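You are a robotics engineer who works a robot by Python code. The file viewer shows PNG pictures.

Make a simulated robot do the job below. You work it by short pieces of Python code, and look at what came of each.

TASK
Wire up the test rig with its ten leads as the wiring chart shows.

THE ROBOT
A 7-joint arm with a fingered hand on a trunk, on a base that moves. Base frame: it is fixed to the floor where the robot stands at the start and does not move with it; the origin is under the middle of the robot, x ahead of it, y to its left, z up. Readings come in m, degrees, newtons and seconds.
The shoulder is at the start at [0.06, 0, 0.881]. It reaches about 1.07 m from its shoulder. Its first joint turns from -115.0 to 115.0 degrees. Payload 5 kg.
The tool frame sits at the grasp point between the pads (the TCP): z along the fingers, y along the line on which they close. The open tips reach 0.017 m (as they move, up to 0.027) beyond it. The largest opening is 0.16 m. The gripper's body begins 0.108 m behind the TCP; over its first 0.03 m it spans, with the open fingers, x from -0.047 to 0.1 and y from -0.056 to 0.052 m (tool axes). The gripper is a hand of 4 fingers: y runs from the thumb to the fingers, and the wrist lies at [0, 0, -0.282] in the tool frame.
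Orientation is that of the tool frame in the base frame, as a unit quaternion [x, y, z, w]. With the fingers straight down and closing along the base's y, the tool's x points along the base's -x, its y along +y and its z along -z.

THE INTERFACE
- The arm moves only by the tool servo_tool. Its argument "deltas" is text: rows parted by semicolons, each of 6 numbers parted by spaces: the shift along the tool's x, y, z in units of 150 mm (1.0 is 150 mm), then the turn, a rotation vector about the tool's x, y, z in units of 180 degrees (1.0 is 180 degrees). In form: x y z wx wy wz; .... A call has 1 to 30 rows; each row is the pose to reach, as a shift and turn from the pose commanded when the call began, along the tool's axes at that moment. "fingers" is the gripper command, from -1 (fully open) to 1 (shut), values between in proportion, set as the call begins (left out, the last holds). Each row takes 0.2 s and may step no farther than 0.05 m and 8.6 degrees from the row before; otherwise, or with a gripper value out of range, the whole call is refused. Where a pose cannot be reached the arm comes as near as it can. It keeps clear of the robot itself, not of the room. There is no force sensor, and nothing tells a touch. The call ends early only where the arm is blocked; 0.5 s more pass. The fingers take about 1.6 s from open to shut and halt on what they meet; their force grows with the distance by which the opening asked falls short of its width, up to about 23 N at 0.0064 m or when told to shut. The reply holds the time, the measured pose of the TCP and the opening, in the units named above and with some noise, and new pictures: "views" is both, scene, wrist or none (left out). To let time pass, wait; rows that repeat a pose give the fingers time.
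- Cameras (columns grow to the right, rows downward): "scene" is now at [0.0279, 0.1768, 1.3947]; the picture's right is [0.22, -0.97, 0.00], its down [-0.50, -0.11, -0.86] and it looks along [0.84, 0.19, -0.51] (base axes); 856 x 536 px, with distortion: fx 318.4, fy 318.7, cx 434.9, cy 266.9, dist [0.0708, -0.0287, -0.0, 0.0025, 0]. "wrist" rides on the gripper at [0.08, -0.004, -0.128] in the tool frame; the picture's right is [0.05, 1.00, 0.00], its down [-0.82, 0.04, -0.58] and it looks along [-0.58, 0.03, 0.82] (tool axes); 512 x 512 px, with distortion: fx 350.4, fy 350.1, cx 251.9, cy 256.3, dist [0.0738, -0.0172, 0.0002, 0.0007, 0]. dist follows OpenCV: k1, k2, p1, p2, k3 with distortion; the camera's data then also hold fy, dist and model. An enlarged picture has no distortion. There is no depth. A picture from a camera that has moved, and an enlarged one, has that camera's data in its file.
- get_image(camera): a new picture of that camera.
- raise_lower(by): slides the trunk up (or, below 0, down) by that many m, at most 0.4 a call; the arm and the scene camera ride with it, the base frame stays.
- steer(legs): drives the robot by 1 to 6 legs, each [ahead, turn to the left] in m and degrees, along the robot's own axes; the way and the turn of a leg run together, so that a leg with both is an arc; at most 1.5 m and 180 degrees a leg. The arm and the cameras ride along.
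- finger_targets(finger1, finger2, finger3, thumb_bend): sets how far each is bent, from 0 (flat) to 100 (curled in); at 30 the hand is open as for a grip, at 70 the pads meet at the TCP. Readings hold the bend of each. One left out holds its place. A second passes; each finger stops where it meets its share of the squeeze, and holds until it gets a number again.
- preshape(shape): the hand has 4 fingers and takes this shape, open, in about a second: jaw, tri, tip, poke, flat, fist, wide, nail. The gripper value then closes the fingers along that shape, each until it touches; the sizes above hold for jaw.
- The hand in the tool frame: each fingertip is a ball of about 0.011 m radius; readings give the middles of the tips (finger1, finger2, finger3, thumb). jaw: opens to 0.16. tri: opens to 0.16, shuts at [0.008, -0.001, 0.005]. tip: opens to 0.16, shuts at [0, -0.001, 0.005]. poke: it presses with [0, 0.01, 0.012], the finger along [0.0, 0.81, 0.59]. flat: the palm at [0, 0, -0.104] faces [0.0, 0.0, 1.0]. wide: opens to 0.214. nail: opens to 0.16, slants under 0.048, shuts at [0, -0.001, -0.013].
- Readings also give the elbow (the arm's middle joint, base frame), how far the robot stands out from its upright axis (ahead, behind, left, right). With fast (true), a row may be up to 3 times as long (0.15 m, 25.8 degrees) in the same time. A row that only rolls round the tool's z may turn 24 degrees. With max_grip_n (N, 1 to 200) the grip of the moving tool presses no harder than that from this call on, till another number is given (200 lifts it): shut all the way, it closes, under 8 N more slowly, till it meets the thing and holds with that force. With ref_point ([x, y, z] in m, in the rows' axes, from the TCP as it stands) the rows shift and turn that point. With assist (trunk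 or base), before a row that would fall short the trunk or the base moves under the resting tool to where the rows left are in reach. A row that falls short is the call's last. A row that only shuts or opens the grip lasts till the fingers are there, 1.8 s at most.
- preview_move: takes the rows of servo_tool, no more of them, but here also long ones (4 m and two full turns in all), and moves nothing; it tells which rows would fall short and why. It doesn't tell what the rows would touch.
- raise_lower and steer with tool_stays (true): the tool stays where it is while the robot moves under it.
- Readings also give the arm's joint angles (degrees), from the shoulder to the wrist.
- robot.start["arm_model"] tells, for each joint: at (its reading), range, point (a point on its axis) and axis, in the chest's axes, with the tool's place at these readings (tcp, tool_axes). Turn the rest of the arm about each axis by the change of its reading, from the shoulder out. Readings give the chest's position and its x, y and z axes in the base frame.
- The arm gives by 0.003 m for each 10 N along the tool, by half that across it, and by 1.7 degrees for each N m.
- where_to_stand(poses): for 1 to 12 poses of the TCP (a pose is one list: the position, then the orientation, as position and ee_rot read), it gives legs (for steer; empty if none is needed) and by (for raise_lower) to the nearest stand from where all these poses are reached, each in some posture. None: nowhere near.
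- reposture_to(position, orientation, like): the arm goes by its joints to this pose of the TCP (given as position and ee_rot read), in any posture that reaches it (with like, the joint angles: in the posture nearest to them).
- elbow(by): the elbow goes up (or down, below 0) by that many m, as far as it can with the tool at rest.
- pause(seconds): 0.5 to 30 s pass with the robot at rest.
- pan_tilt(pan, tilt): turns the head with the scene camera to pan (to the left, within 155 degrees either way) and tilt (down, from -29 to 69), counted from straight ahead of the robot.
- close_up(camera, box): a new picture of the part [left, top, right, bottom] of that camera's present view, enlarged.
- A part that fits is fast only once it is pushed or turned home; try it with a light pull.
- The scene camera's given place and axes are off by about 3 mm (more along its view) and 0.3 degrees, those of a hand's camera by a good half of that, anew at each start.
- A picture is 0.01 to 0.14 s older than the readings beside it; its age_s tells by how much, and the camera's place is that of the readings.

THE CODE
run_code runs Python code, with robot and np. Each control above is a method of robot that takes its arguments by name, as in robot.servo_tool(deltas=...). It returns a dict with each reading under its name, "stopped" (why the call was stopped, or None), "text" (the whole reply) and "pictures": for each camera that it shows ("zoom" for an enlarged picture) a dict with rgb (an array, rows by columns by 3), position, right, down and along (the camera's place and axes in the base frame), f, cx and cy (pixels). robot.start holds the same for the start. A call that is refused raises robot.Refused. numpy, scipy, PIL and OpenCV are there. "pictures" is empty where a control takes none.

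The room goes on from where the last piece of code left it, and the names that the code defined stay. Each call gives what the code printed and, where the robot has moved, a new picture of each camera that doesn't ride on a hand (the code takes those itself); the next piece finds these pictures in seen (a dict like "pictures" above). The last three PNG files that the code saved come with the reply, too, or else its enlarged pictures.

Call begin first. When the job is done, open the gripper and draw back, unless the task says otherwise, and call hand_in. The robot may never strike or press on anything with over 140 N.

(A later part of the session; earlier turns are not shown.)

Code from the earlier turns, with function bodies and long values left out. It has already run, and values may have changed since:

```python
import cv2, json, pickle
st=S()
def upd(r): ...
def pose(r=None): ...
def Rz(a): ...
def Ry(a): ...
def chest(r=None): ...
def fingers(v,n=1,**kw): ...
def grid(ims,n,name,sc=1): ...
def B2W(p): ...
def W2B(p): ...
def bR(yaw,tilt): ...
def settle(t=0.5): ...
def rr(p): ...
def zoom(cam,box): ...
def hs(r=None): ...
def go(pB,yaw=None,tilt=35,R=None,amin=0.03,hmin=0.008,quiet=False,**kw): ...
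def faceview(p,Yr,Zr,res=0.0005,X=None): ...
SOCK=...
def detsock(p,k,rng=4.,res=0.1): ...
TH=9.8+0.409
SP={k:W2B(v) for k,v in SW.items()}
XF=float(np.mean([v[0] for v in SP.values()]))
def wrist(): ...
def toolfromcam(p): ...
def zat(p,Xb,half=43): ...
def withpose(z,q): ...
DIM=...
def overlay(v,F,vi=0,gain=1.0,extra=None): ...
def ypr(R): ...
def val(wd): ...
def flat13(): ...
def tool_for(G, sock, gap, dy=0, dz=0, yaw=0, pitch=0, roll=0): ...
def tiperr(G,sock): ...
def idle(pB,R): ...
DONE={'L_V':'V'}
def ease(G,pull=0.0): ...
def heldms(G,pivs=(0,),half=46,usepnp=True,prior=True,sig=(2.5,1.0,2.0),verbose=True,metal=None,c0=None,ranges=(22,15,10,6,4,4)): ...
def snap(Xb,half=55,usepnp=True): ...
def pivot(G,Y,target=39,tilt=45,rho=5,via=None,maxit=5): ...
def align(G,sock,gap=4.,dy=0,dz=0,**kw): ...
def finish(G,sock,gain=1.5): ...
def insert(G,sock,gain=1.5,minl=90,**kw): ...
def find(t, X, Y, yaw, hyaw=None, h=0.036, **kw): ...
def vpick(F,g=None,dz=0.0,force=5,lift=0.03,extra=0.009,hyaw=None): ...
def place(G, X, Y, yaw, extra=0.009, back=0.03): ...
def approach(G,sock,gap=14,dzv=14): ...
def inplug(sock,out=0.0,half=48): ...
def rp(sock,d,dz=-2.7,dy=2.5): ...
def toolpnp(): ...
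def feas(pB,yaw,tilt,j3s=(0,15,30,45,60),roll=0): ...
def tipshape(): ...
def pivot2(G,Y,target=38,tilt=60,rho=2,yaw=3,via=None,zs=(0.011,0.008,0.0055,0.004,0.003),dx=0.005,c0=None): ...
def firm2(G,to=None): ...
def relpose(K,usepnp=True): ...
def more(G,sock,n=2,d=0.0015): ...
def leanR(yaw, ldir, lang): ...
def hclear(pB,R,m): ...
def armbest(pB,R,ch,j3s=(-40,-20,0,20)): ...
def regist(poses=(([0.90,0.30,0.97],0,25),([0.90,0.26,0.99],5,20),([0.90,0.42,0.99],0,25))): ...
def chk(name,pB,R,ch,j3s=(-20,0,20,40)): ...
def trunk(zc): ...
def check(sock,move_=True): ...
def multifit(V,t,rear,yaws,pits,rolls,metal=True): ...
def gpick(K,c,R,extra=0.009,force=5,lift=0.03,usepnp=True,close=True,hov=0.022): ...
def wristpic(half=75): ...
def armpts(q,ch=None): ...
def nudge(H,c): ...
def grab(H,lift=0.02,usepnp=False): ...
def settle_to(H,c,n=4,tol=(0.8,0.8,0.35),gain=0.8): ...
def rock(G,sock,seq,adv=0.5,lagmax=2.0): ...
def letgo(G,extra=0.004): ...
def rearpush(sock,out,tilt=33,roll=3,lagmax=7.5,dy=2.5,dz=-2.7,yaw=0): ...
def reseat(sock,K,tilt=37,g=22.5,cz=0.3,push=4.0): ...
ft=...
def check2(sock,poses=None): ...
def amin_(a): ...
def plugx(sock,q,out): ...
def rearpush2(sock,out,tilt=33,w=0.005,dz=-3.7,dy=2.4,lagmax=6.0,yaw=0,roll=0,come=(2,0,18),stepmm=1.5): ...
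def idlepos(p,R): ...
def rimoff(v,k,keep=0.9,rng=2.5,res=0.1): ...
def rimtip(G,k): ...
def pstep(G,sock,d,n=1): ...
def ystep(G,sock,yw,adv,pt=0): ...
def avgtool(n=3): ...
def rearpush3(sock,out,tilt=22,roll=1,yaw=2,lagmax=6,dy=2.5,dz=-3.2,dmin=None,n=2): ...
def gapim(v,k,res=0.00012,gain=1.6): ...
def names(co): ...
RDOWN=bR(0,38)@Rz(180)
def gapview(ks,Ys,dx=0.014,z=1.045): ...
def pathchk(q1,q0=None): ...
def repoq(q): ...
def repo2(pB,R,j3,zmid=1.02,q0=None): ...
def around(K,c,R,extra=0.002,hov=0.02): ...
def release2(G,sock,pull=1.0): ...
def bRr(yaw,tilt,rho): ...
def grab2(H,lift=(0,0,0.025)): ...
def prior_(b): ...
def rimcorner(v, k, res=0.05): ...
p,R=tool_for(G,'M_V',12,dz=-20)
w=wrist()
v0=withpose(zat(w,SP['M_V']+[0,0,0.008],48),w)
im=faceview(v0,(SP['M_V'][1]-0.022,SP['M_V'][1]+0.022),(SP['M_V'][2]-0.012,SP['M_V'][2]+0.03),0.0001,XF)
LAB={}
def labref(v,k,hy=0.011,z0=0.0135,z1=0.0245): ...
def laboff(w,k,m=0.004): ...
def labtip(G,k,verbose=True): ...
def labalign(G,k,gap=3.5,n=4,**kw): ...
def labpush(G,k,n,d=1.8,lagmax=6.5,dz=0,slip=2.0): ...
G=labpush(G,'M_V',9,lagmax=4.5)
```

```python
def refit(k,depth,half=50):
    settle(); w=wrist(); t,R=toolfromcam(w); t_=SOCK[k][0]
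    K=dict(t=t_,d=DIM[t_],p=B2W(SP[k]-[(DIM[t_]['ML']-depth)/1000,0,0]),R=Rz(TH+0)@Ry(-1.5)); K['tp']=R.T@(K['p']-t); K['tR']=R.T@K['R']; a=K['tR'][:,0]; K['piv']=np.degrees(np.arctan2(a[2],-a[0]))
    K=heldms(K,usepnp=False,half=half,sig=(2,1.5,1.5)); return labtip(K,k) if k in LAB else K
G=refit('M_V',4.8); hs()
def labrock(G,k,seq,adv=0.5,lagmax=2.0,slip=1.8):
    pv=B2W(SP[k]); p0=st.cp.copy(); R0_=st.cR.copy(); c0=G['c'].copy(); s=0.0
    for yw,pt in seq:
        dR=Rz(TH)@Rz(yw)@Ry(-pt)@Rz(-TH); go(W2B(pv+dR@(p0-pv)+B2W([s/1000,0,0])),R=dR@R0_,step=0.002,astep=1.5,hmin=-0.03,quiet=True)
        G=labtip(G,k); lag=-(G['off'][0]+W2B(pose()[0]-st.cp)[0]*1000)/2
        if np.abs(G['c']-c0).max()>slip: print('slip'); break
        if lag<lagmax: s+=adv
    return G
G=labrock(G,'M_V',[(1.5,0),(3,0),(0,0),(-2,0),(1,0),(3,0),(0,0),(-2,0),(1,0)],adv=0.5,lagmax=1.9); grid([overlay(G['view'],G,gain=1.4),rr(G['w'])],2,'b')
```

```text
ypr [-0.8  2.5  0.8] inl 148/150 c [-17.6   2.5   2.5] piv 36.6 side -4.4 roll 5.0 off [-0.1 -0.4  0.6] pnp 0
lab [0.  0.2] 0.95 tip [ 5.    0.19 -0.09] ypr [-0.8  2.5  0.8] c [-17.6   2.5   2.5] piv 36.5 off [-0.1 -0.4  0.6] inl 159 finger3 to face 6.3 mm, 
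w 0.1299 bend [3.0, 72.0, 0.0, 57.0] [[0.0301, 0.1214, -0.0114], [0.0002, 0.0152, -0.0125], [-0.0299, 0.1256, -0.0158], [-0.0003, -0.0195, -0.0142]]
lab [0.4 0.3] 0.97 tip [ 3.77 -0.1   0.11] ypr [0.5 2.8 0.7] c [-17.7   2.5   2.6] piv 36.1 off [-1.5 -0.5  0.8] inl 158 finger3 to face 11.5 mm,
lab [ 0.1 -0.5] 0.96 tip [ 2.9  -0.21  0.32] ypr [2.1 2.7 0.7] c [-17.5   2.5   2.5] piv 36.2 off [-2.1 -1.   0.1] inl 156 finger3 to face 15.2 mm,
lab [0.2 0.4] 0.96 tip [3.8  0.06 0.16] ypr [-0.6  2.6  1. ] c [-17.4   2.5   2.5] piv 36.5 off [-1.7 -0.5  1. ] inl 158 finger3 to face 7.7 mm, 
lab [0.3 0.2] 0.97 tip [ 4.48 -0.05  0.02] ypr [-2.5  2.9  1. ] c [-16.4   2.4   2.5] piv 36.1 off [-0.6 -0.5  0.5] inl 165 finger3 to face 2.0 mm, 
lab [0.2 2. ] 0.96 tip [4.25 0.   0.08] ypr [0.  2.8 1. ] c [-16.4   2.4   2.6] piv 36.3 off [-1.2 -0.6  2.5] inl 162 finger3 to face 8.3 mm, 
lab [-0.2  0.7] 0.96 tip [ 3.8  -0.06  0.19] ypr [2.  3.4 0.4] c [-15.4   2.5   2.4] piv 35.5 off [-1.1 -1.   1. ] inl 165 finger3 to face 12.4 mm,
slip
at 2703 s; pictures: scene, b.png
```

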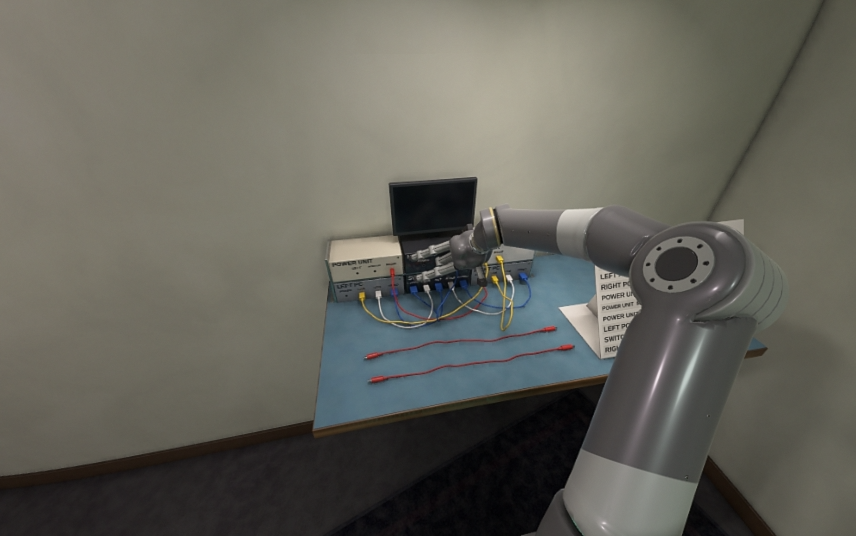

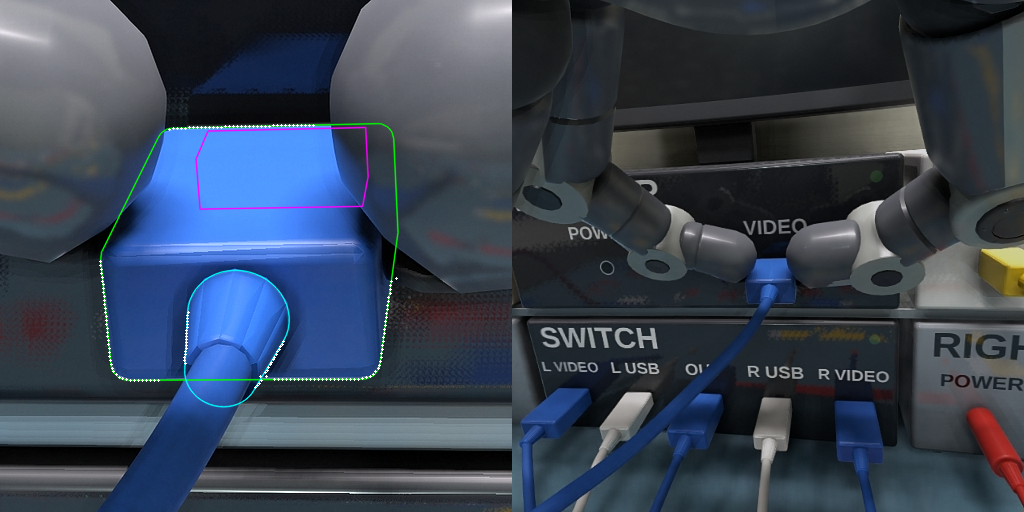

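```python
G=labrock(G,'M_V',[(-1.0,-1.0),(-2.0,-2.0)],adv=0,slip=3)
ease(G,-1.0); fingers(val(0.018),1,max_grip_n=200); flat13(); hs()
H=heldms(G,usepnp=False,half=50,sig=(2,1.5,1.5)); H=labtip(H,'M_V'); grid([overlay(H['view'],H,gain=1.4),rr(H['w'])],2,'b')
```

```text
lab [0.7 0.3] 0.96 tip [ 4.69  0.08 -0.01] ypr [1.  2.7 0.7] c [-15.4   2.5   2.4] piv 35.2 off [-0.2  0.1  0.2] inl 166 finger3 to face 8.7 mm, 
lab [-0.9 -0.3] 0.96 tip [3.93 0.04 0.14] ypr [0.3 2.2 1.2] c [-15.4   2.4   2.4] piv 34.8 off [-1.1 -1.6 -0.3] inl 170 finger3 to face 6.7 mm, 
w 0.1362 bend [0.0, 71.0, 0.0, 56.0] [[0.03, 0.126, -0.0161], [0.0, 0.0193, -0.0103], [-0.0291, 0.1256, -0.0159], [-0.0001, -0.022, -0.0142]]
ypr [-1.1  2.3  1. ] inl 206/207 c [-15.5   1.7   2.3] piv 34.5 side -5.8 roll 5.7 off [-1.  -1.7 -0.5] pnp 0
lab [-0.9 -0.3] 0.99 tip [3.99 0.1  0.11] ypr [-1.   2.3  1. ] c [-15.5   1.7   2.3] piv 34.5 off [-0.9 -1.7 -0.5] inl 222 finger3 to face 7.4 mm,
at 2708 s; pictures: scene, b.png
```

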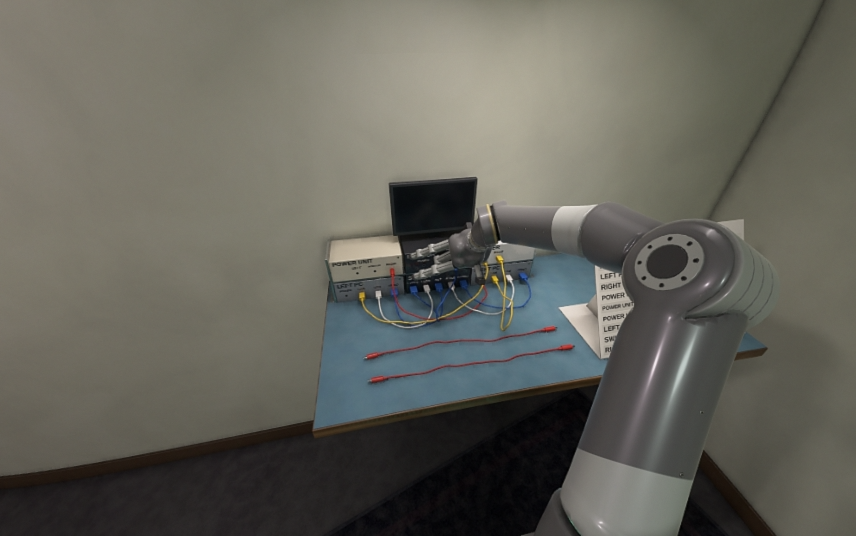

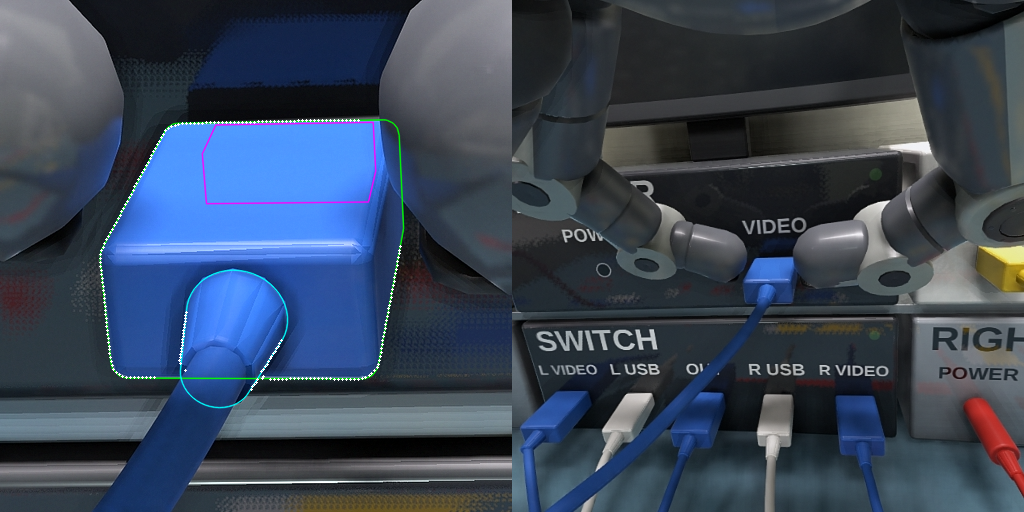

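```python
def regrip_to(H,c,R,via_dz=0.0):
    # H: fit with the nails open around the plug; moves the hand to the place c on it with orientation R
    t,_=H['tool']; tgt=H['p']+H['R']@np.array(c)/1000; p=W2B(st.cp+(tgt-t)); go(p,R=R,step=0.002,astep=2,hmin=-0.03,quiet=True)
    K=dict(H); K['tR']=R.T@H['R']; K['tp']=R.T@(H['p']-tgt); a=K['tR'][:,0]; K['piv']=np.degrees(np.arctan2(a[2],-a[0]))
    return heldms(K,half=52,prior=False,sig=(1.5,1.5,1.5),usepnp=False)
fingers(val(0.021),1,max_grip_n=200); flat13()
cV2=(-24.0,2.3,0.2)
H=regrip_to(H,cV2,bRr(0,44,1)); H=settle_to(H,cV2,n=3,tol=(0.5,0.5,0.5)); H=labtip(H,'M_V'); print(np.round(st.r['joint angles'])); grid([overlay(H['view'],H,gain=1.4),rr(H['w'])],2,'b')
```

```text
ypr [-1.1  1.9  0.9] inl 163/163 c [-22.7   2.3   0.2] piv 42.1 side -1.3 roll 0.0 off [-0.4 -1.4 -0.3] pnp 0
ypr [-1.2  1.9  1. ] inl 152/153 c [-23.5   2.4   0.1] piv 42.1 side -1.3 roll 0.0 off [ 1.1 -0.9  0.6] pnp 0
lab [-0.1  0.7] 0.99 tip [ 4.63 -0.06  0.06] ypr [-1.2  1.9  1. ] c [-23.6   2.5   0. ] piv 42.1 off [ 1.1 -0.9  0.6] inl 180 finger3 to face 7.7 mm, 
[ 46.  26.  45. 104. -47.  18. -68.]
at 2713 s; pictures: scene, b.png
```

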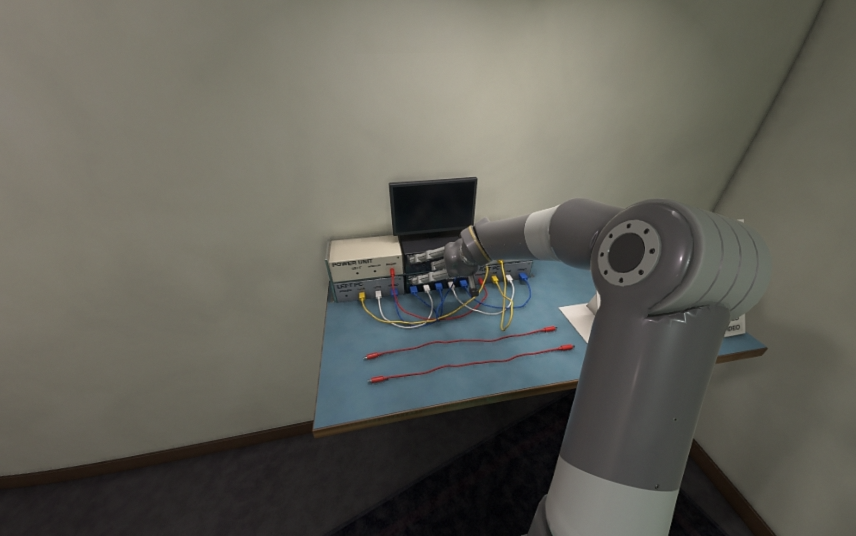

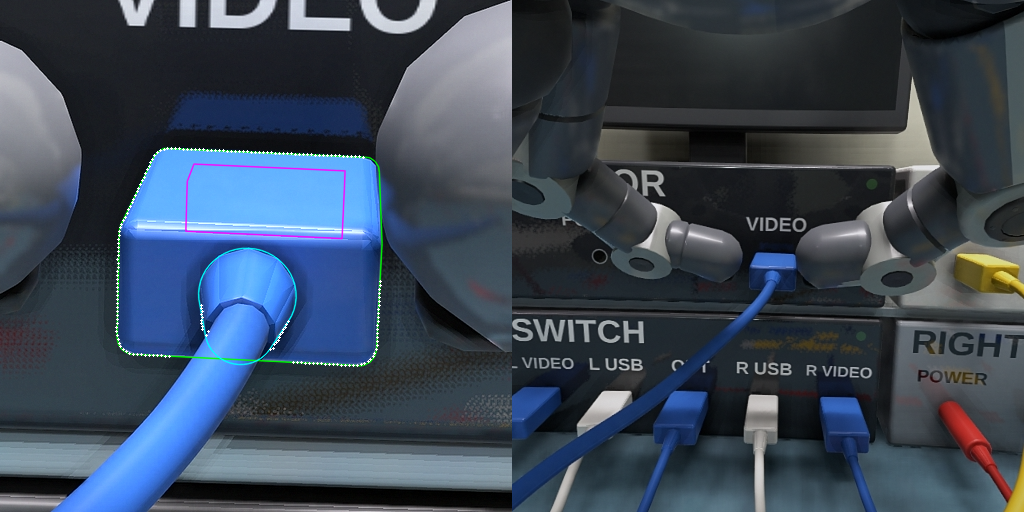

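```python
prior_(True)
go(W2B(st.cp)+[-0.0005,0,0.0005],hmin=-0.03,quiet=True)
fingers(1,2,max_grip_n=5); G=labtip(heldms(H,(0,-3),usepnp=False,sig=(1.2,1.2,1.2),verbose=False),'M_V'); ims=[overlay(G['view'],G,gain=1.4)]
fingers(1,2,max_grip_n=200); flat13(); hs(); G=labtip(G,'M_V')
pit=ypr(G['R'])[1]; yw=ypr(G['R'])[0]
if abs(pit)<7 and G['inl']>90:
    G=labrock(G,'M_V',[(-yw*0.8,-pit*0.8)],adv=0,slip=3); G['off0']=0.5
    G=labpush(G,'M_V',6,d=1.5,lagmax=6,slip=1.5)
grid(ims+[overlay(G['view'],G,gain=1.4)],2,'b')
```

```text
lab [ 0.1 -0.1] 0.98 tip [ 4.28 -0.11  0.03] ypr [-2.7  2.4 -0.4] c [-24.3   2.1   0.7] piv 41.8 off [ 0.7 -0.2 -0.4] inl 135 finger3 to face -2.5 mm,
w 0.1332 bend [1.0, 72.0, 1.0, 58.0] [[0.0296, 0.1266, -0.015], [0.0, 0.0166, -0.0115], [-0.0296, 0.1245, -0.0134], [0.0006, -0.0195, -0.0126]]
lab [0.7 1.2] 0.99 tip [ 3.34 -0.09  0.13] ypr [-2.   2.8  0.2] c [-24.5   2.1   1.1] piv 41.3 off [-0.5  0.   1.1] inl 124 finger3 to face 8.6 mm, 
lab [ 0.6 -0.7] 0.97 tip [ 3.26 -0.22  0.1 ] ypr [-0.8  0.2  0.1] c [-24.5   2.    1.2] piv 41.7 off [-0.7 -0.2 -0.4] inl 123 finger3 to face 10.4 mm,
lab [ 0.5 -0.8] 0.98 tip [ 3.34 -0.16  0.15] ypr [-0.6  0.1  0.2] c [-24.5   2.    1.1] piv 41.7 off [-2.  -0.3 -0.4] inl 121 finger3 to face 10.4 mm,
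lab [0.8 0. ] 0.97 tip [ 2.86 -0.02  0.13] ypr [-0.6  1.   0.3] c [-24.5   2.    1.1] piv 40.8 off [-4.   0.1 -0.2] inl 124 finger3 to face 10.6 mm,
lab [0.8 0. ] 0.97 tip [ 3.19 -0.18  0.18] ypr [-0.8  0.4  0.2] c [-24.3   2.    1.1] piv 41.4 off [-5.   0.1  0.2] inl 124 finger3 to face 10.0 mm,
lab [-0.9  0.4] 0.97 tip [ 5.98 -0.3   0.08] ypr [-0.4 -0.3 -0.1] c [-24.2   2.    1.1] piv 42.1 off [-3.6 -2.   0.9] inl 122 finger3 to face 7.0 mm, 
lab [ 1.2 -0.3] 0.96 tip [ 7.25 -0.27  0.17] ypr [-0.3 -0.1 -0. ] c [-24.2   2.    1.1] piv 41.9 off [-3.9  0.1  0.2] inl 120 finger3 to face 6.1 mm, 
lab [-0.3  0.5] 0.97 tip [ 8.81 -0.36  0.01] ypr [-0.6 -0.8 -0.1] c [-24.1   2.    1.1] piv 42.5 off [-3.7 -1.3  1.2] inl 117 finger3 to face 4.2 mm, 
lag 4.7
at 2727 s; pictures: scene, b.png
```

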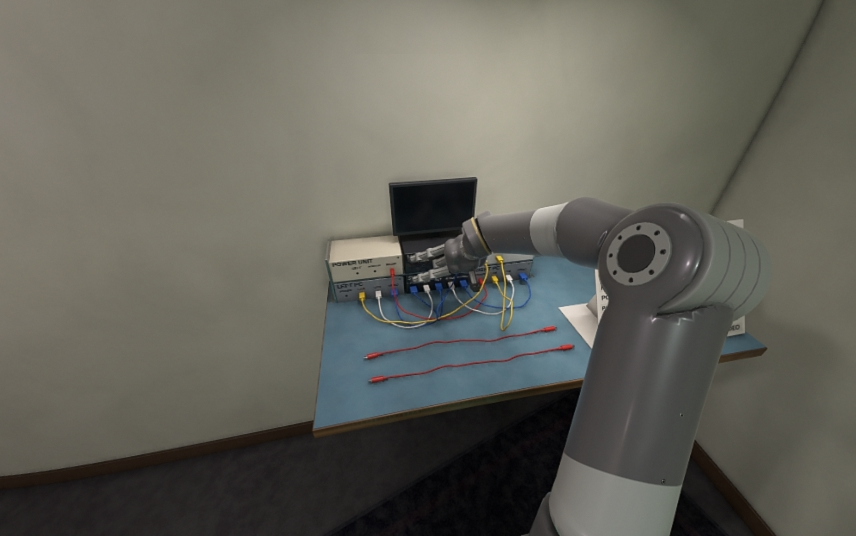

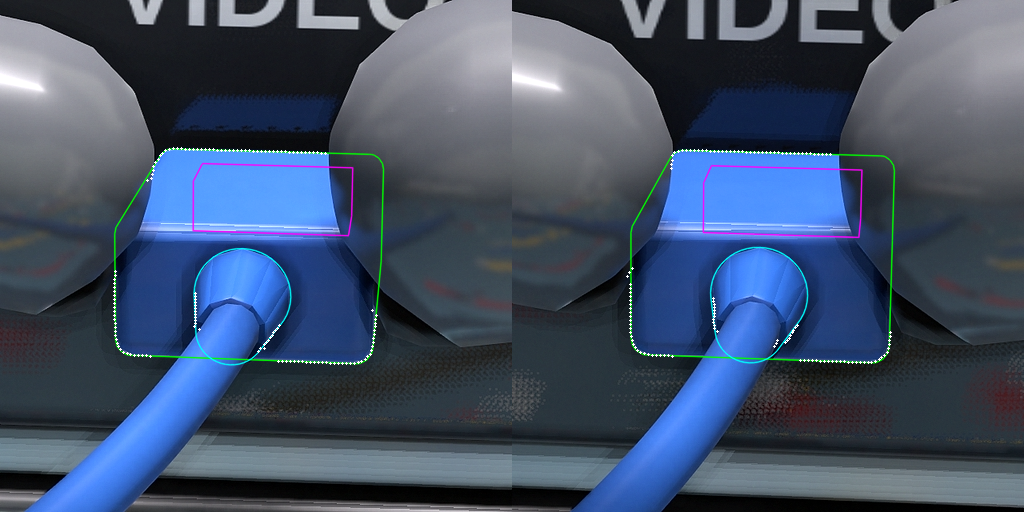

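```python
G=labpush(G,'M_V',3,d=1.3,lagmax=7,slip=1.5)
release2(G,'M_V'); go([0.925,0.44,1.01],0,20,quiet=True,hmin=0.002); fingers(val(0.06),max_grip_n=200); flat13()
K=inplug('M_V',0,50); grid([overlay(K['view'],K,gain=1.3),rr(K['w'])],2,'b')
```

```text
lab [-0.4  0.5] 0.96 tip [ 8.93 -0.23 -0.01] ypr [-0.6 -0.2 -0.1] c [-24.1   2.    1. ] piv 42.0 off [-4.8 -1.3  0.8] inl 120 finger3 to face 3.9 mm, 
lab [-0.3  0.5] 0.97 tip [ 8.99 -0.23  0.02] ypr [-0.5 -0.3 -0.1] c [-24.   2.   1.] piv 42.0 off [-6.  -1.3  0.8] inl 120 finger3 to face 3.7 mm, 
lag 7.0
after light pull [9.  0.1 0.2] [ 0.7 -0.7  0.1]
V front [0.9943 0.4232 0.9527] yaw,pitchup,roll [-0.2  0.3 -0. ] med 0.21 inl 194/194
M_V front vs face mm [ 0.9  0.5 -0.4]
at 2740 s; pictures: scene, b.png
```

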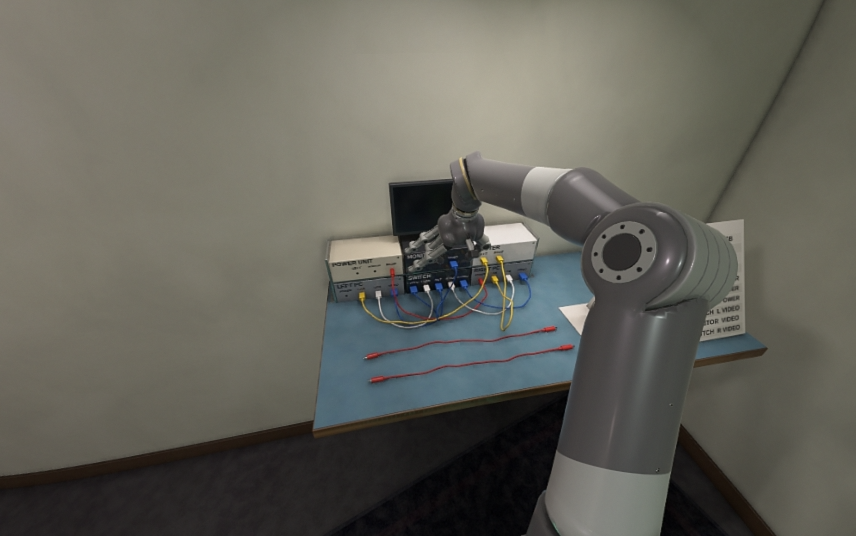

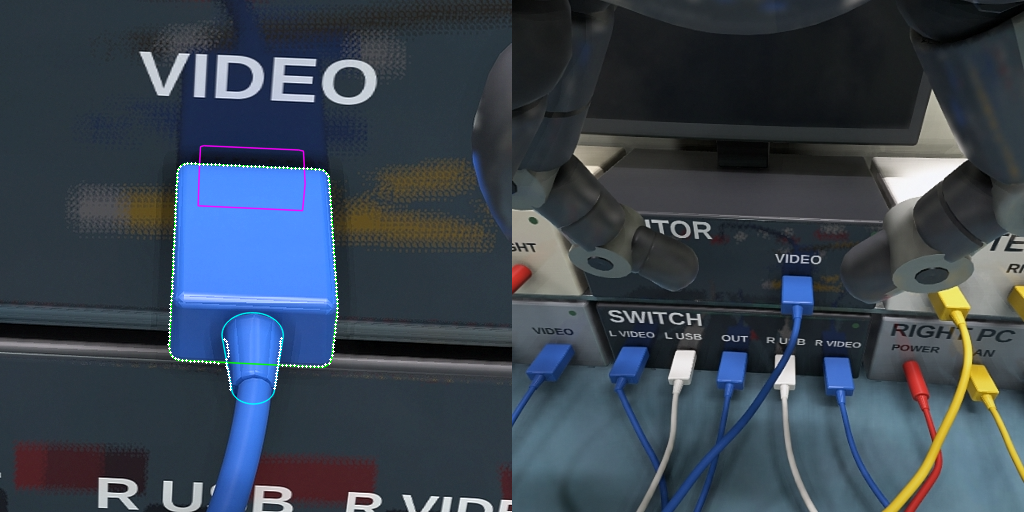

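```python
DONE['M_V']='V'
def rolldown():
    go([0.88,min(max(W2B(st.cp)[1],0.42),0.6),1.08],0,30,step=0.02,quiet=True); go([0.87,0.47,1.10],0,38,step=0.02,quiet=True); fingers(val(0.15),max_grip_n=200); flat13()
    for a in (60,120,180): go([0.87,0.47,1.10],R=bR(0,38)@Rz(a),astep=8,quiet=True)
def rollup():
    go([0.87,0.47,1.10],R=RDOWN,quiet=True)
    for a in (120,60,0): go([0.87,0.47,1.10],R=bR(0,38)@Rz(a),astep=8,quiet=True)
VIEWY={0.21:['RP_V','RP_U','RP_L','R_R'],0.35:['S_RU','R_L','S_RV'],0.41:['RP_P','M_V'],0.44:['S_LU'],0.53:['S_O','S_LV','L_V','M_P'],0.59:['L_U','PU_R'],0.64:['L_L','PU_M'],0.72:['L_P','PU_L']}
def gapall(only=None):
    out={}
    for Y,ks in VIEWY.items():
        ks=[k for k in ks if k in DONE and (only is None or k in only)]
        if ks: out.update(gapview(ks,[Y]))
    return out
print(sorted(DONE)); 
for k in ['L_V','S_LV','L_U','S_LU','RP_U','S_RU','RP_P','PU_R','L_L','S_O','S_RV']: DONE[k]=SOCK[k][0]
rolldown(); GV=gapall(); ks=[k for k in SOCK if k in GV]; grid([gapim(GV[k],k)[:330] for k in ks],6,'b')
```

```text
['L_L', 'L_U', 'L_V', 'M_V', 'PU_R', 'RP_L', 'RP_P', 'RP_U', 'RP_V', 'R_L', 'R_R', 'S_LU', 'S_LV', 'S_O', 'S_RU', 'S_RV']
at 2770 s; pictures: scene, b.png
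```

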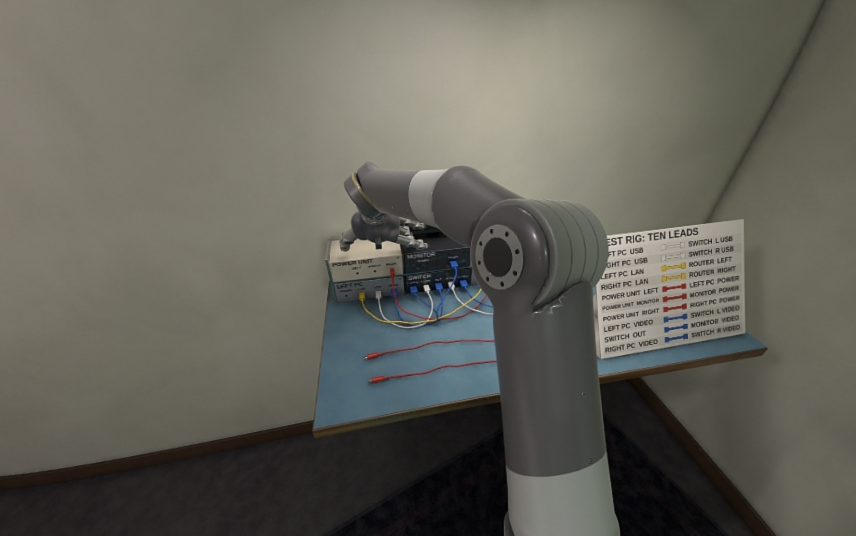

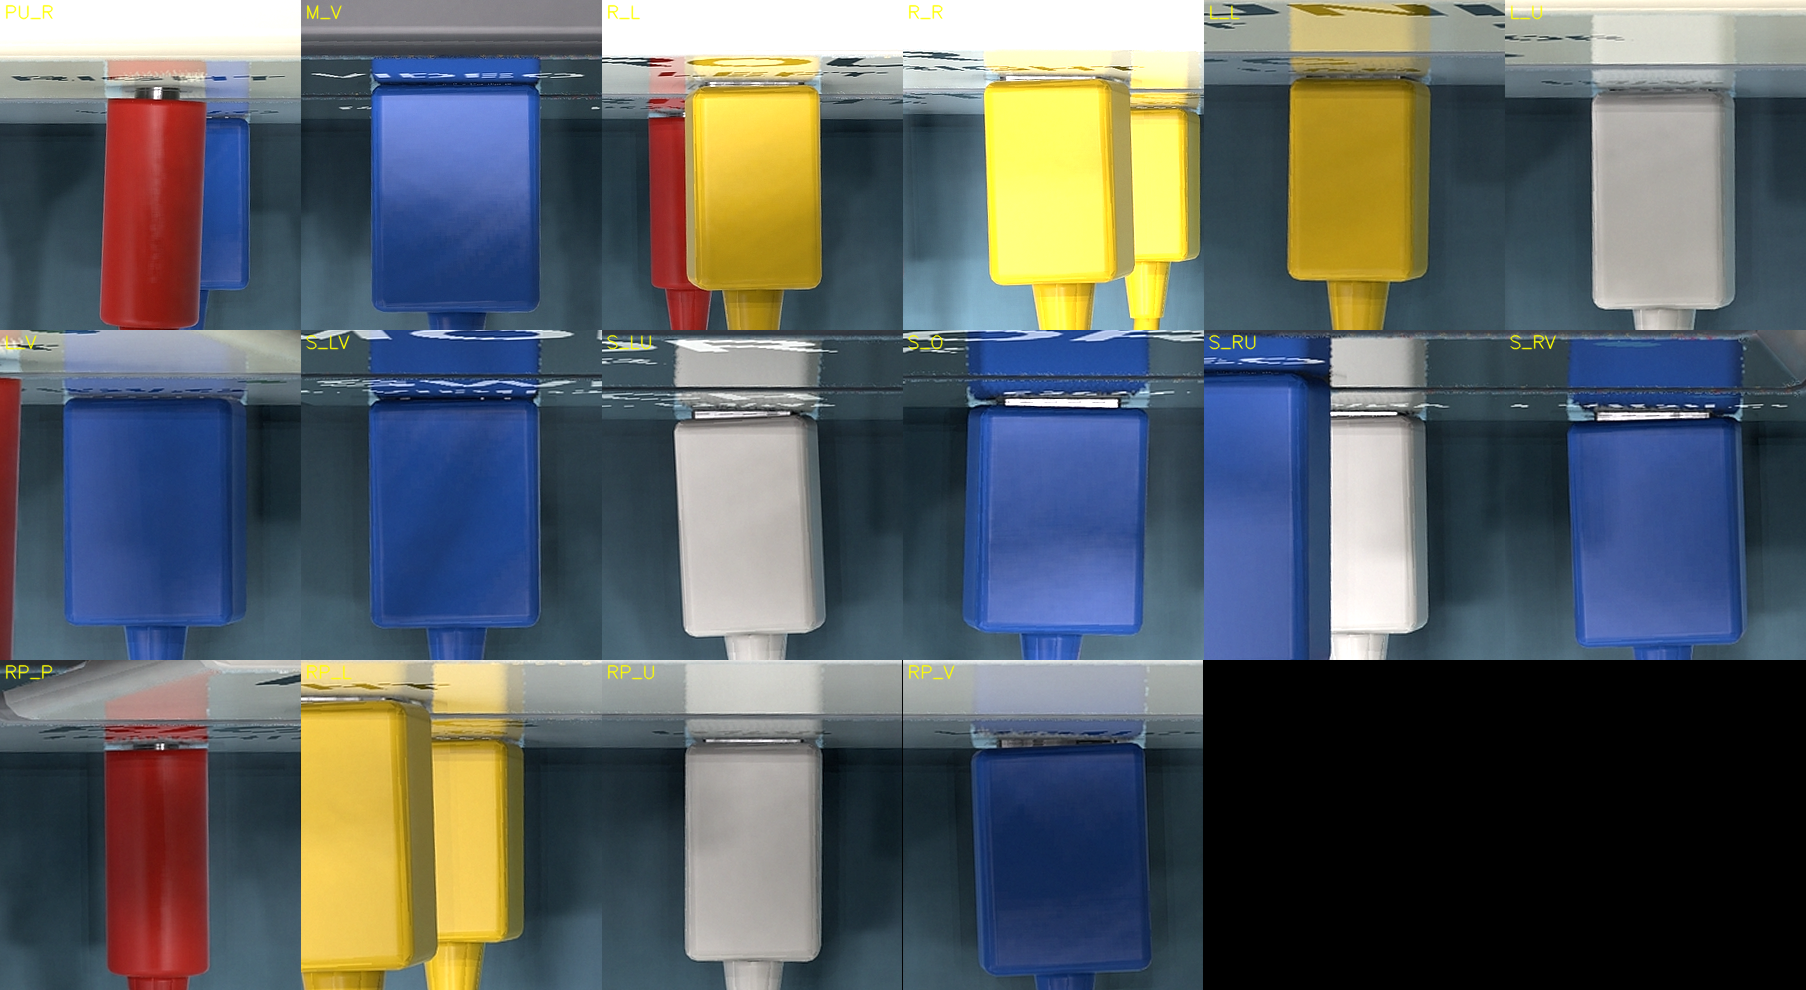

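```python
rollup(); go([0.90,0.60,1.04],0,25,quiet=True); fingers(val(0.04),max_grip_n=200); flat13()
K,ims=check2('PU_R',poses=(([0.93,0.608,1.01],0,15),([0.92,0.575,1.01],20,22))); print(np.round(st.r['joint angles']))
chk('PU_R',[0.971,0.61,0.951],bR(1,38),chest(),(10,30,45,60)); grid(ims,2,'b')
```

```text
P front [0.9921 0.6083 0.9535] yaw,pitchup,roll [-2.2  1.4  0. ] med 0.49 inl 302/316
PU_R [-1.2  0.1  0.4]
[  30.   27.   46.   85.  -36.   64. -109.]
PU_R  | 10: j4 96 j5 -31 j6 28 j7 -68 ri136 | 30: j4 96 j5 -49 j6 33 j7 -57 ri136 | 45: j4 96 j5 -63 j6 38 j7 -50 ri136 | 60: j4 96 j5 -78 j6 46 j7 -46 ri136 hand-chart 0.42
at 2788 s; pictures: scene, b.png
```

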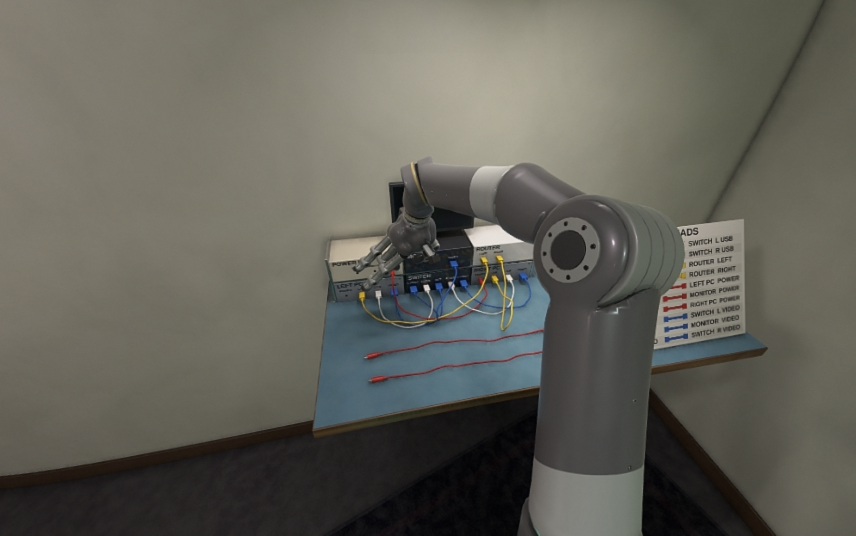

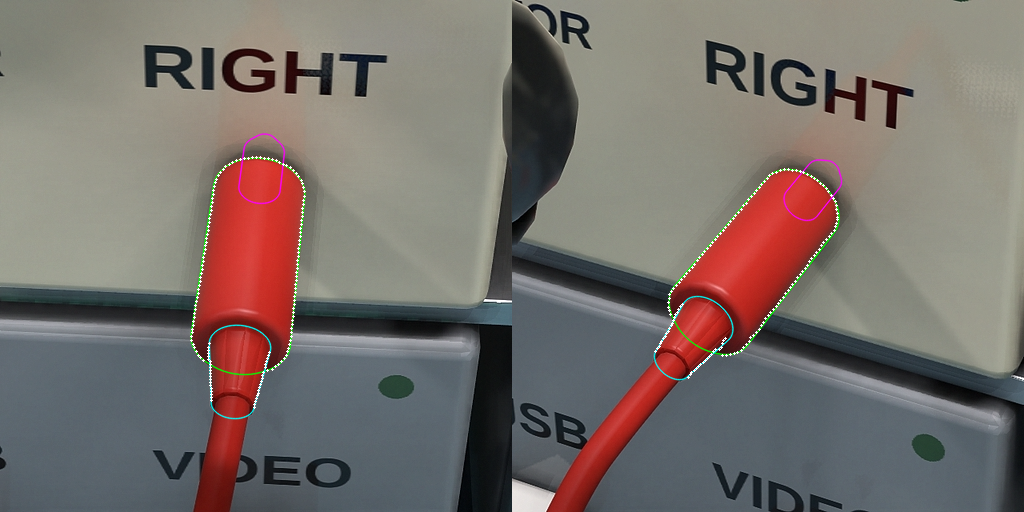

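```python
cP=(-23.0,2.3,-2.0)
go([0.925,0.608,1.0],0,38,hmin=0.0,quiet=True)
H=around(K,cP,bR(-0.5,41),extra=0.003); H=settle_to(H,cP,n=3,tol=(0.8,0.5,0.5)); print(idle(W2B(st.cp),st.cR),np.round(st.r['joint angles']),tiperr(H,'PU_R'))
grid([overlay(H['view'],H,gain=1.2),rr(H['w'])],2,'b')
```

```text
ypr [-2.3  1.7 -0.1] inl 122/128 c [-24.    1.8  -1.4] piv 39.4 side -1.7 roll 0.1 off [ 0.9  0.1 -0.5] pnp 2
ypr [-2.3  1.7 -0.1] inl 118/123 c [-24.1   1.8  -1.3] piv 39.3 side -1.7 roll 0.1 off [-0.7 -0.1  1. ] pnp 0
ypr [-2.3  1.9 -0. ] inl 107/112 c [-23.5   2.7  -2.3] piv 39.2 side -1.8 roll 0.1 off [-0.8 -0.7  0.4] pnp 0
finger3 to face -1.6 mm, finger1 over bench 79.4 mm [ 10.  25.  28. 100. -58.  28. -45.] [ 8.9933 -0.9104  1.0142]
at 2802 s; pictures: scene, b.png
```

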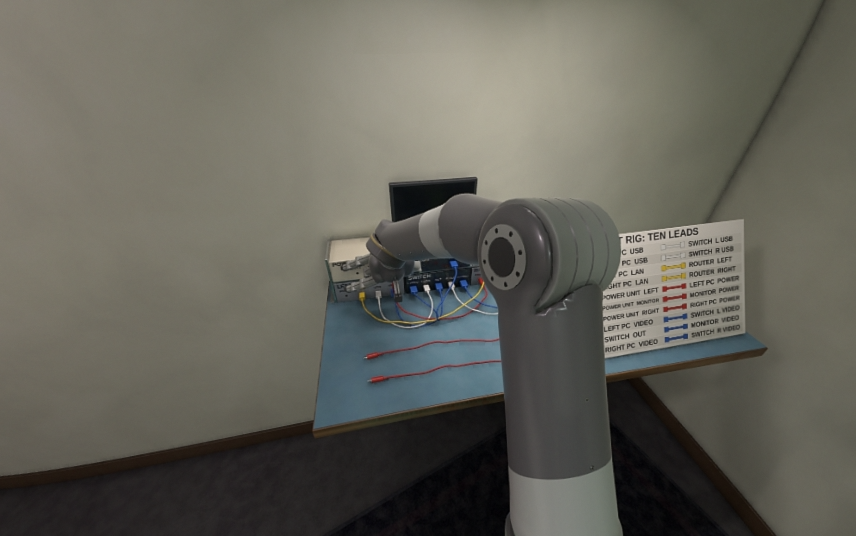

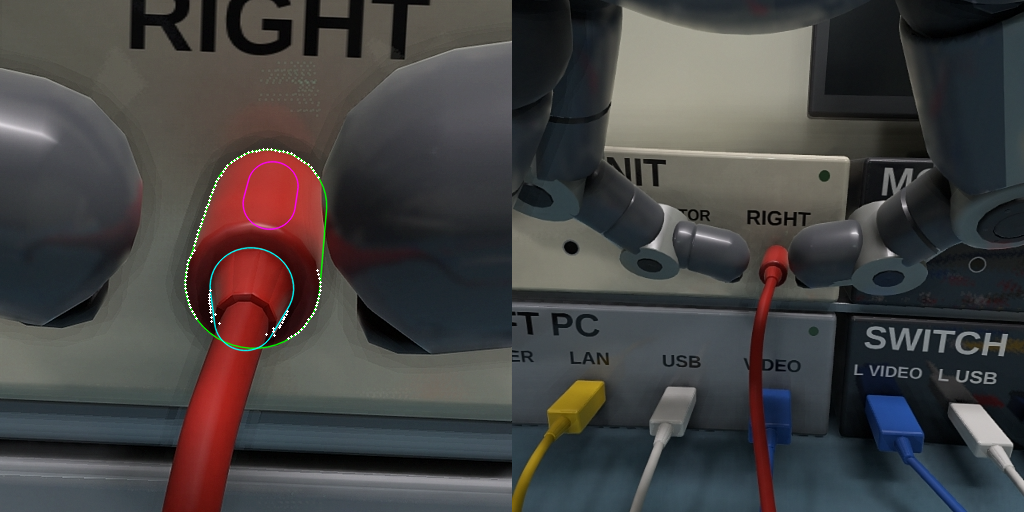

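```python
go(W2B(st.cp),R=Rz(2)@st.cR,hmin=-0.03,quiet=True); flat13()
fingers(1,2,max_grip_n=200); flat13(); hs()
G=heldms(H,(0,-3),sig=(1,1,1),ranges=(12,8,6,4,4)); print(np.round(tiperr(G,'PU_R'),1)); yw,pit,_=ypr(G['R'])
G=rock(G,'PU_R',[(-yw*0.7,-pit*0.7)],adv=0)
c00=G['c'].copy()
for i in range(6):
    G=more(G,'PU_R',1,0.0013)
    if G['off'][0]<-6.5 or np.abs(G['c']-c00).max()>1.8: break
print(ypr(G['R']),idle(W2B(G['tool'][0]),G['tool'][1])); grid([overlay(G['view'],G,gain=1.2),rr(G['w'])],2,'b')
```

```text
w 0.1294 bend [0.0, 74.0, 0.0, 86.0] [[0.03, 0.1244, -0.0157], [0.0, 0.0109, -0.0121], [-0.0296, 0.1262, -0.0163], [0.0003, -0.0157, -0.0133]]
ypr [-1.6  2.5 -0.1] inl 59/59 c [-23.1   2.5  -1.6] piv 38.6 side -2.9 roll 0.1 off [-0.7 -1.1  0.1] pnp 2
[ 8.8 -0.7  0.3]
  yw 1.1 pt -1.8 s 0.0 tip [ 9.8  0.2 -0. ] ypr [-1.   1.5  0.2] c [-23.1   2.5  -1.6] piv 37.9 off [ 0.4 -0.  -0.4]
tip [ 9.9  0.2 -0. ] off [-0.8 -0.  -0.4] c [-23.2   2.5  -1.6] piv 38.0
tip [10.   0.2 -0.1] off [-2.   0.1 -0.1] c [-23.2   2.5  -1.6] piv 38.4
tip [10.5 -0.  -0.2] off [-2.9  0.1 -0.2] c [-23.3   2.3  -1.6] piv 38.2
tip [11.6  0.1 -0.2] off [-3.2  0.3  0.1] c [-23.3   2.3  -1.5] piv 39.0
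tip [11.6  0.1 -0.1] off [-4.5  0.2 -0.2] c [-23.4   2.3  -1.5] piv 38.3
tip [11.8  0.1 -0.3] off [-5.6 -0.1  0.1] c [-23.4   2.3  -1.5] piv 38.8
[-1.6  0.5  0.2] finger3 to face 2.6 mm, finger1 over bench 83.7 mm
at 2821 s; pictures: scene, b.png
```

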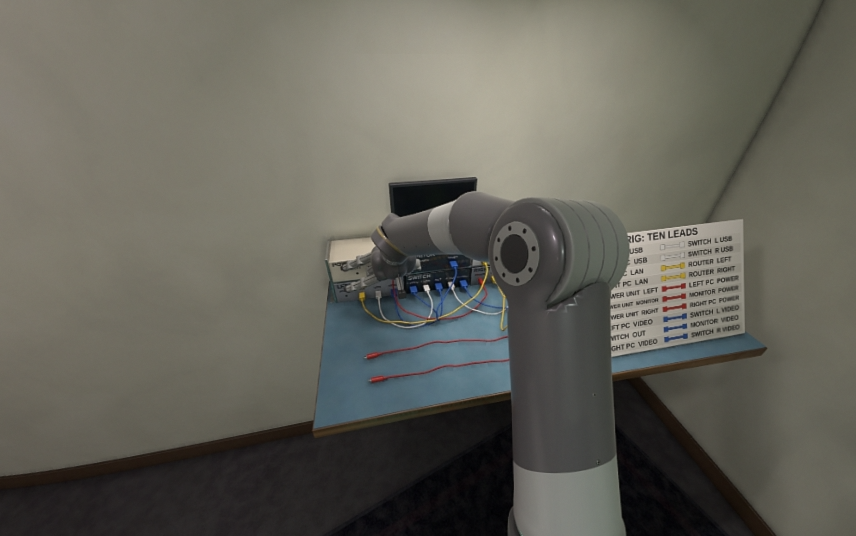

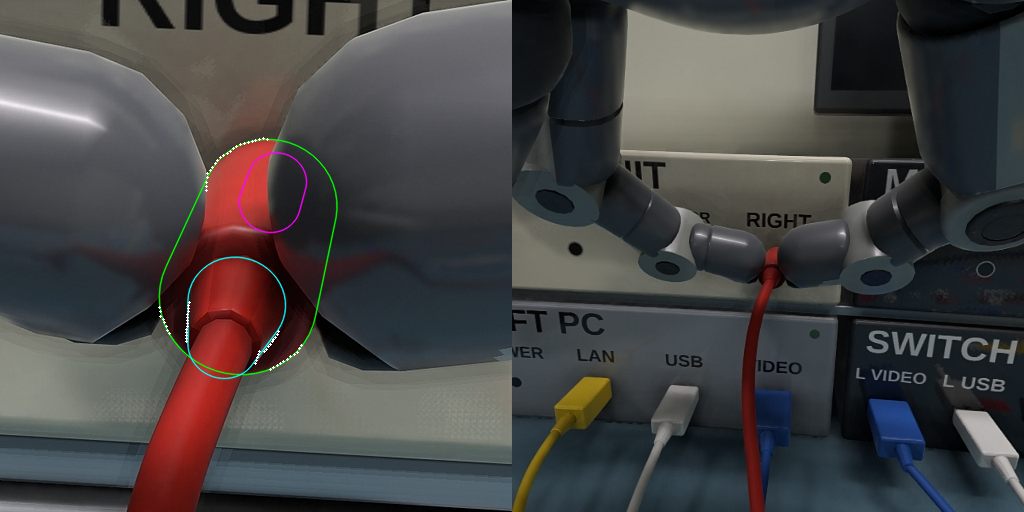

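```python
def release3(G):
    ease(G,-1.2); fingers(val(DIM[G['t']]['W']/1000+0.002),1,max_grip_n=200); flat13()
    pp=W2B(st.cp); go(pp+[-0.010,0,0.014],step=0.005,hmin=-0.03,quiet=True); go(pp+[-0.04,0,0.05],step=0.012,hmin=-0.03,quiet=True)
release3(G)
K,ims=check2('PU_R',poses=(([0.93,0.608,1.01],0,15),([0.92,0.575,1.01],20,22))); grid(ims,2,'b')
```

```text
P front [0.9937 0.6082 0.954 ] yaw,pitchup,roll [-0.9  0.1  0. ] med 0.57 inl 256/308
PU_R [0.4 0.  0.8]
at 2831 s; pictures: scene, b.png
```

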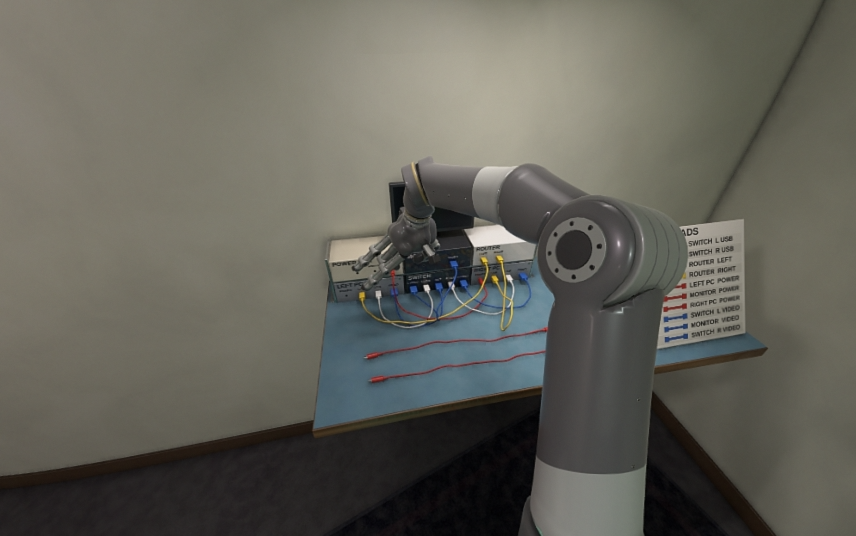

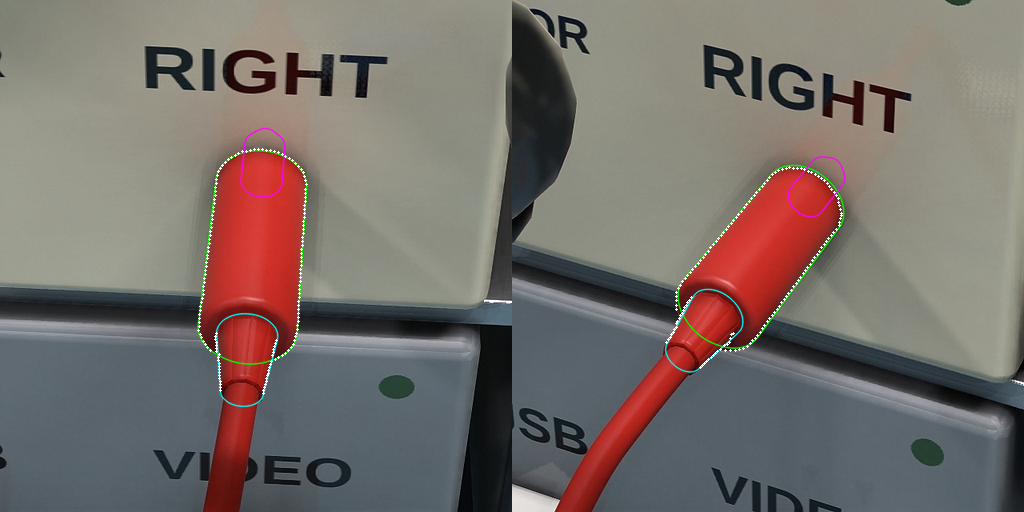

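```python
go([0.86,0.58,1.03],0,25,quiet=True)
upd(robot.preshape(shape='jaw')); st.shape='jaw'; hs()
ft(finger1=0,finger2=0,finger3=0,thumb_bend=33); ft(finger1=0,finger2=0,finger3=0,thumb_bend=33); hs()
f_=np.array(st.r['fingertips'])
for yw,tl,rho in ((0,25,0),(0,25,5),(5,25,5),(0,30,6)):
    R=bRr(yw,tl,rho); ball=SP['S_O']+np.array([-0.0395,0.0155,-0.0015]); p=ball-W2B(R@f_[3]); print((yw,tl,rho),p,idlepos(p,R)); chk('',p,R,chest(),(30,45))
s=zoom('scene',[330,180,530,340]); grid([s['rgb'],rr(wrist())],2,'b')
```

```text
w 0.1594 bend [29.0, 32.0, 29.0, 31.0] [[0.0306, 0.0915, 0.0061], [-0.0002, 0.0862, 0.0064], [-0.0297, 0.0908, 0.0067], [-0.0003, -0.0916, 0.0048]]
w 0.198 bend [1.0, 0.0, 2.0, 31.0] [[0.0297, 0.1263, -0.0159], [0.0002, 0.1263, -0.0159], [-0.0298, 0.1228, -0.0128], [0.0001, -0.0835, 0.0052]]
(0, 25, 0) [0.9517 0.5668 0.8781] [array([0.9181, 0.6931, 0.88  ]), array([0.9448, 0.6931, 0.8924]), array([0.9733, 0.6896, 0.9023]), array([0.9538, 0.4833, 0.8734])]
  | 30: j4 92 j5 -42 j6 42 j7 -72 ri94 | 45: j4 92 j5 -57 j6 47 j7 -64 ri94 hand-chart 0.387
(0, 25, 5) [0.9517 0.566  0.8854] [array([0.9181, 0.6917, 0.8982]), array([0.9448, 0.6906, 0.9107]), array([0.9733, 0.6863, 0.9202]), array([0.9538, 0.4833, 0.8734])]
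  | 30: j4 92 j5 -32 j6 40 j7 -79 ri97 | 45: j4 92 j5 -48 j6 44 j7 -70 ri97 hand-chart 0.374
(5, 25, 5) [0.9445 0.5655 0.8854] [array([0.9001, 0.6878, 0.8982]), array([0.9268, 0.689 , 0.9107]), array([0.9556, 0.6872, 0.9202]), array([0.9538, 0.4833, 0.8734])]
  | 30: j4 94 j5 -27 j6 39 j7 -88 ri102 | 45: j4 94 j5 -43 j6 43 j7 -78 ri102 hand-chart 0.365
(0, 30, 6) [0.9513 0.5658 0.8866] [array([0.9177, 0.6916, 0.8988]), array([0.9432, 0.69  , 0.9134]), array([0.9707, 0.6853, 0.9253]), array([0.9538, 0.4833, 0.8734])]
  | 30: j4 98 j5 -32 j6 31 j7 -73 ri109 | 45: j4 98 j5 -50 j6 35 j7 -62 ri109 hand-chart 0.37
at 2836 s; pictures: scene, b.png
```

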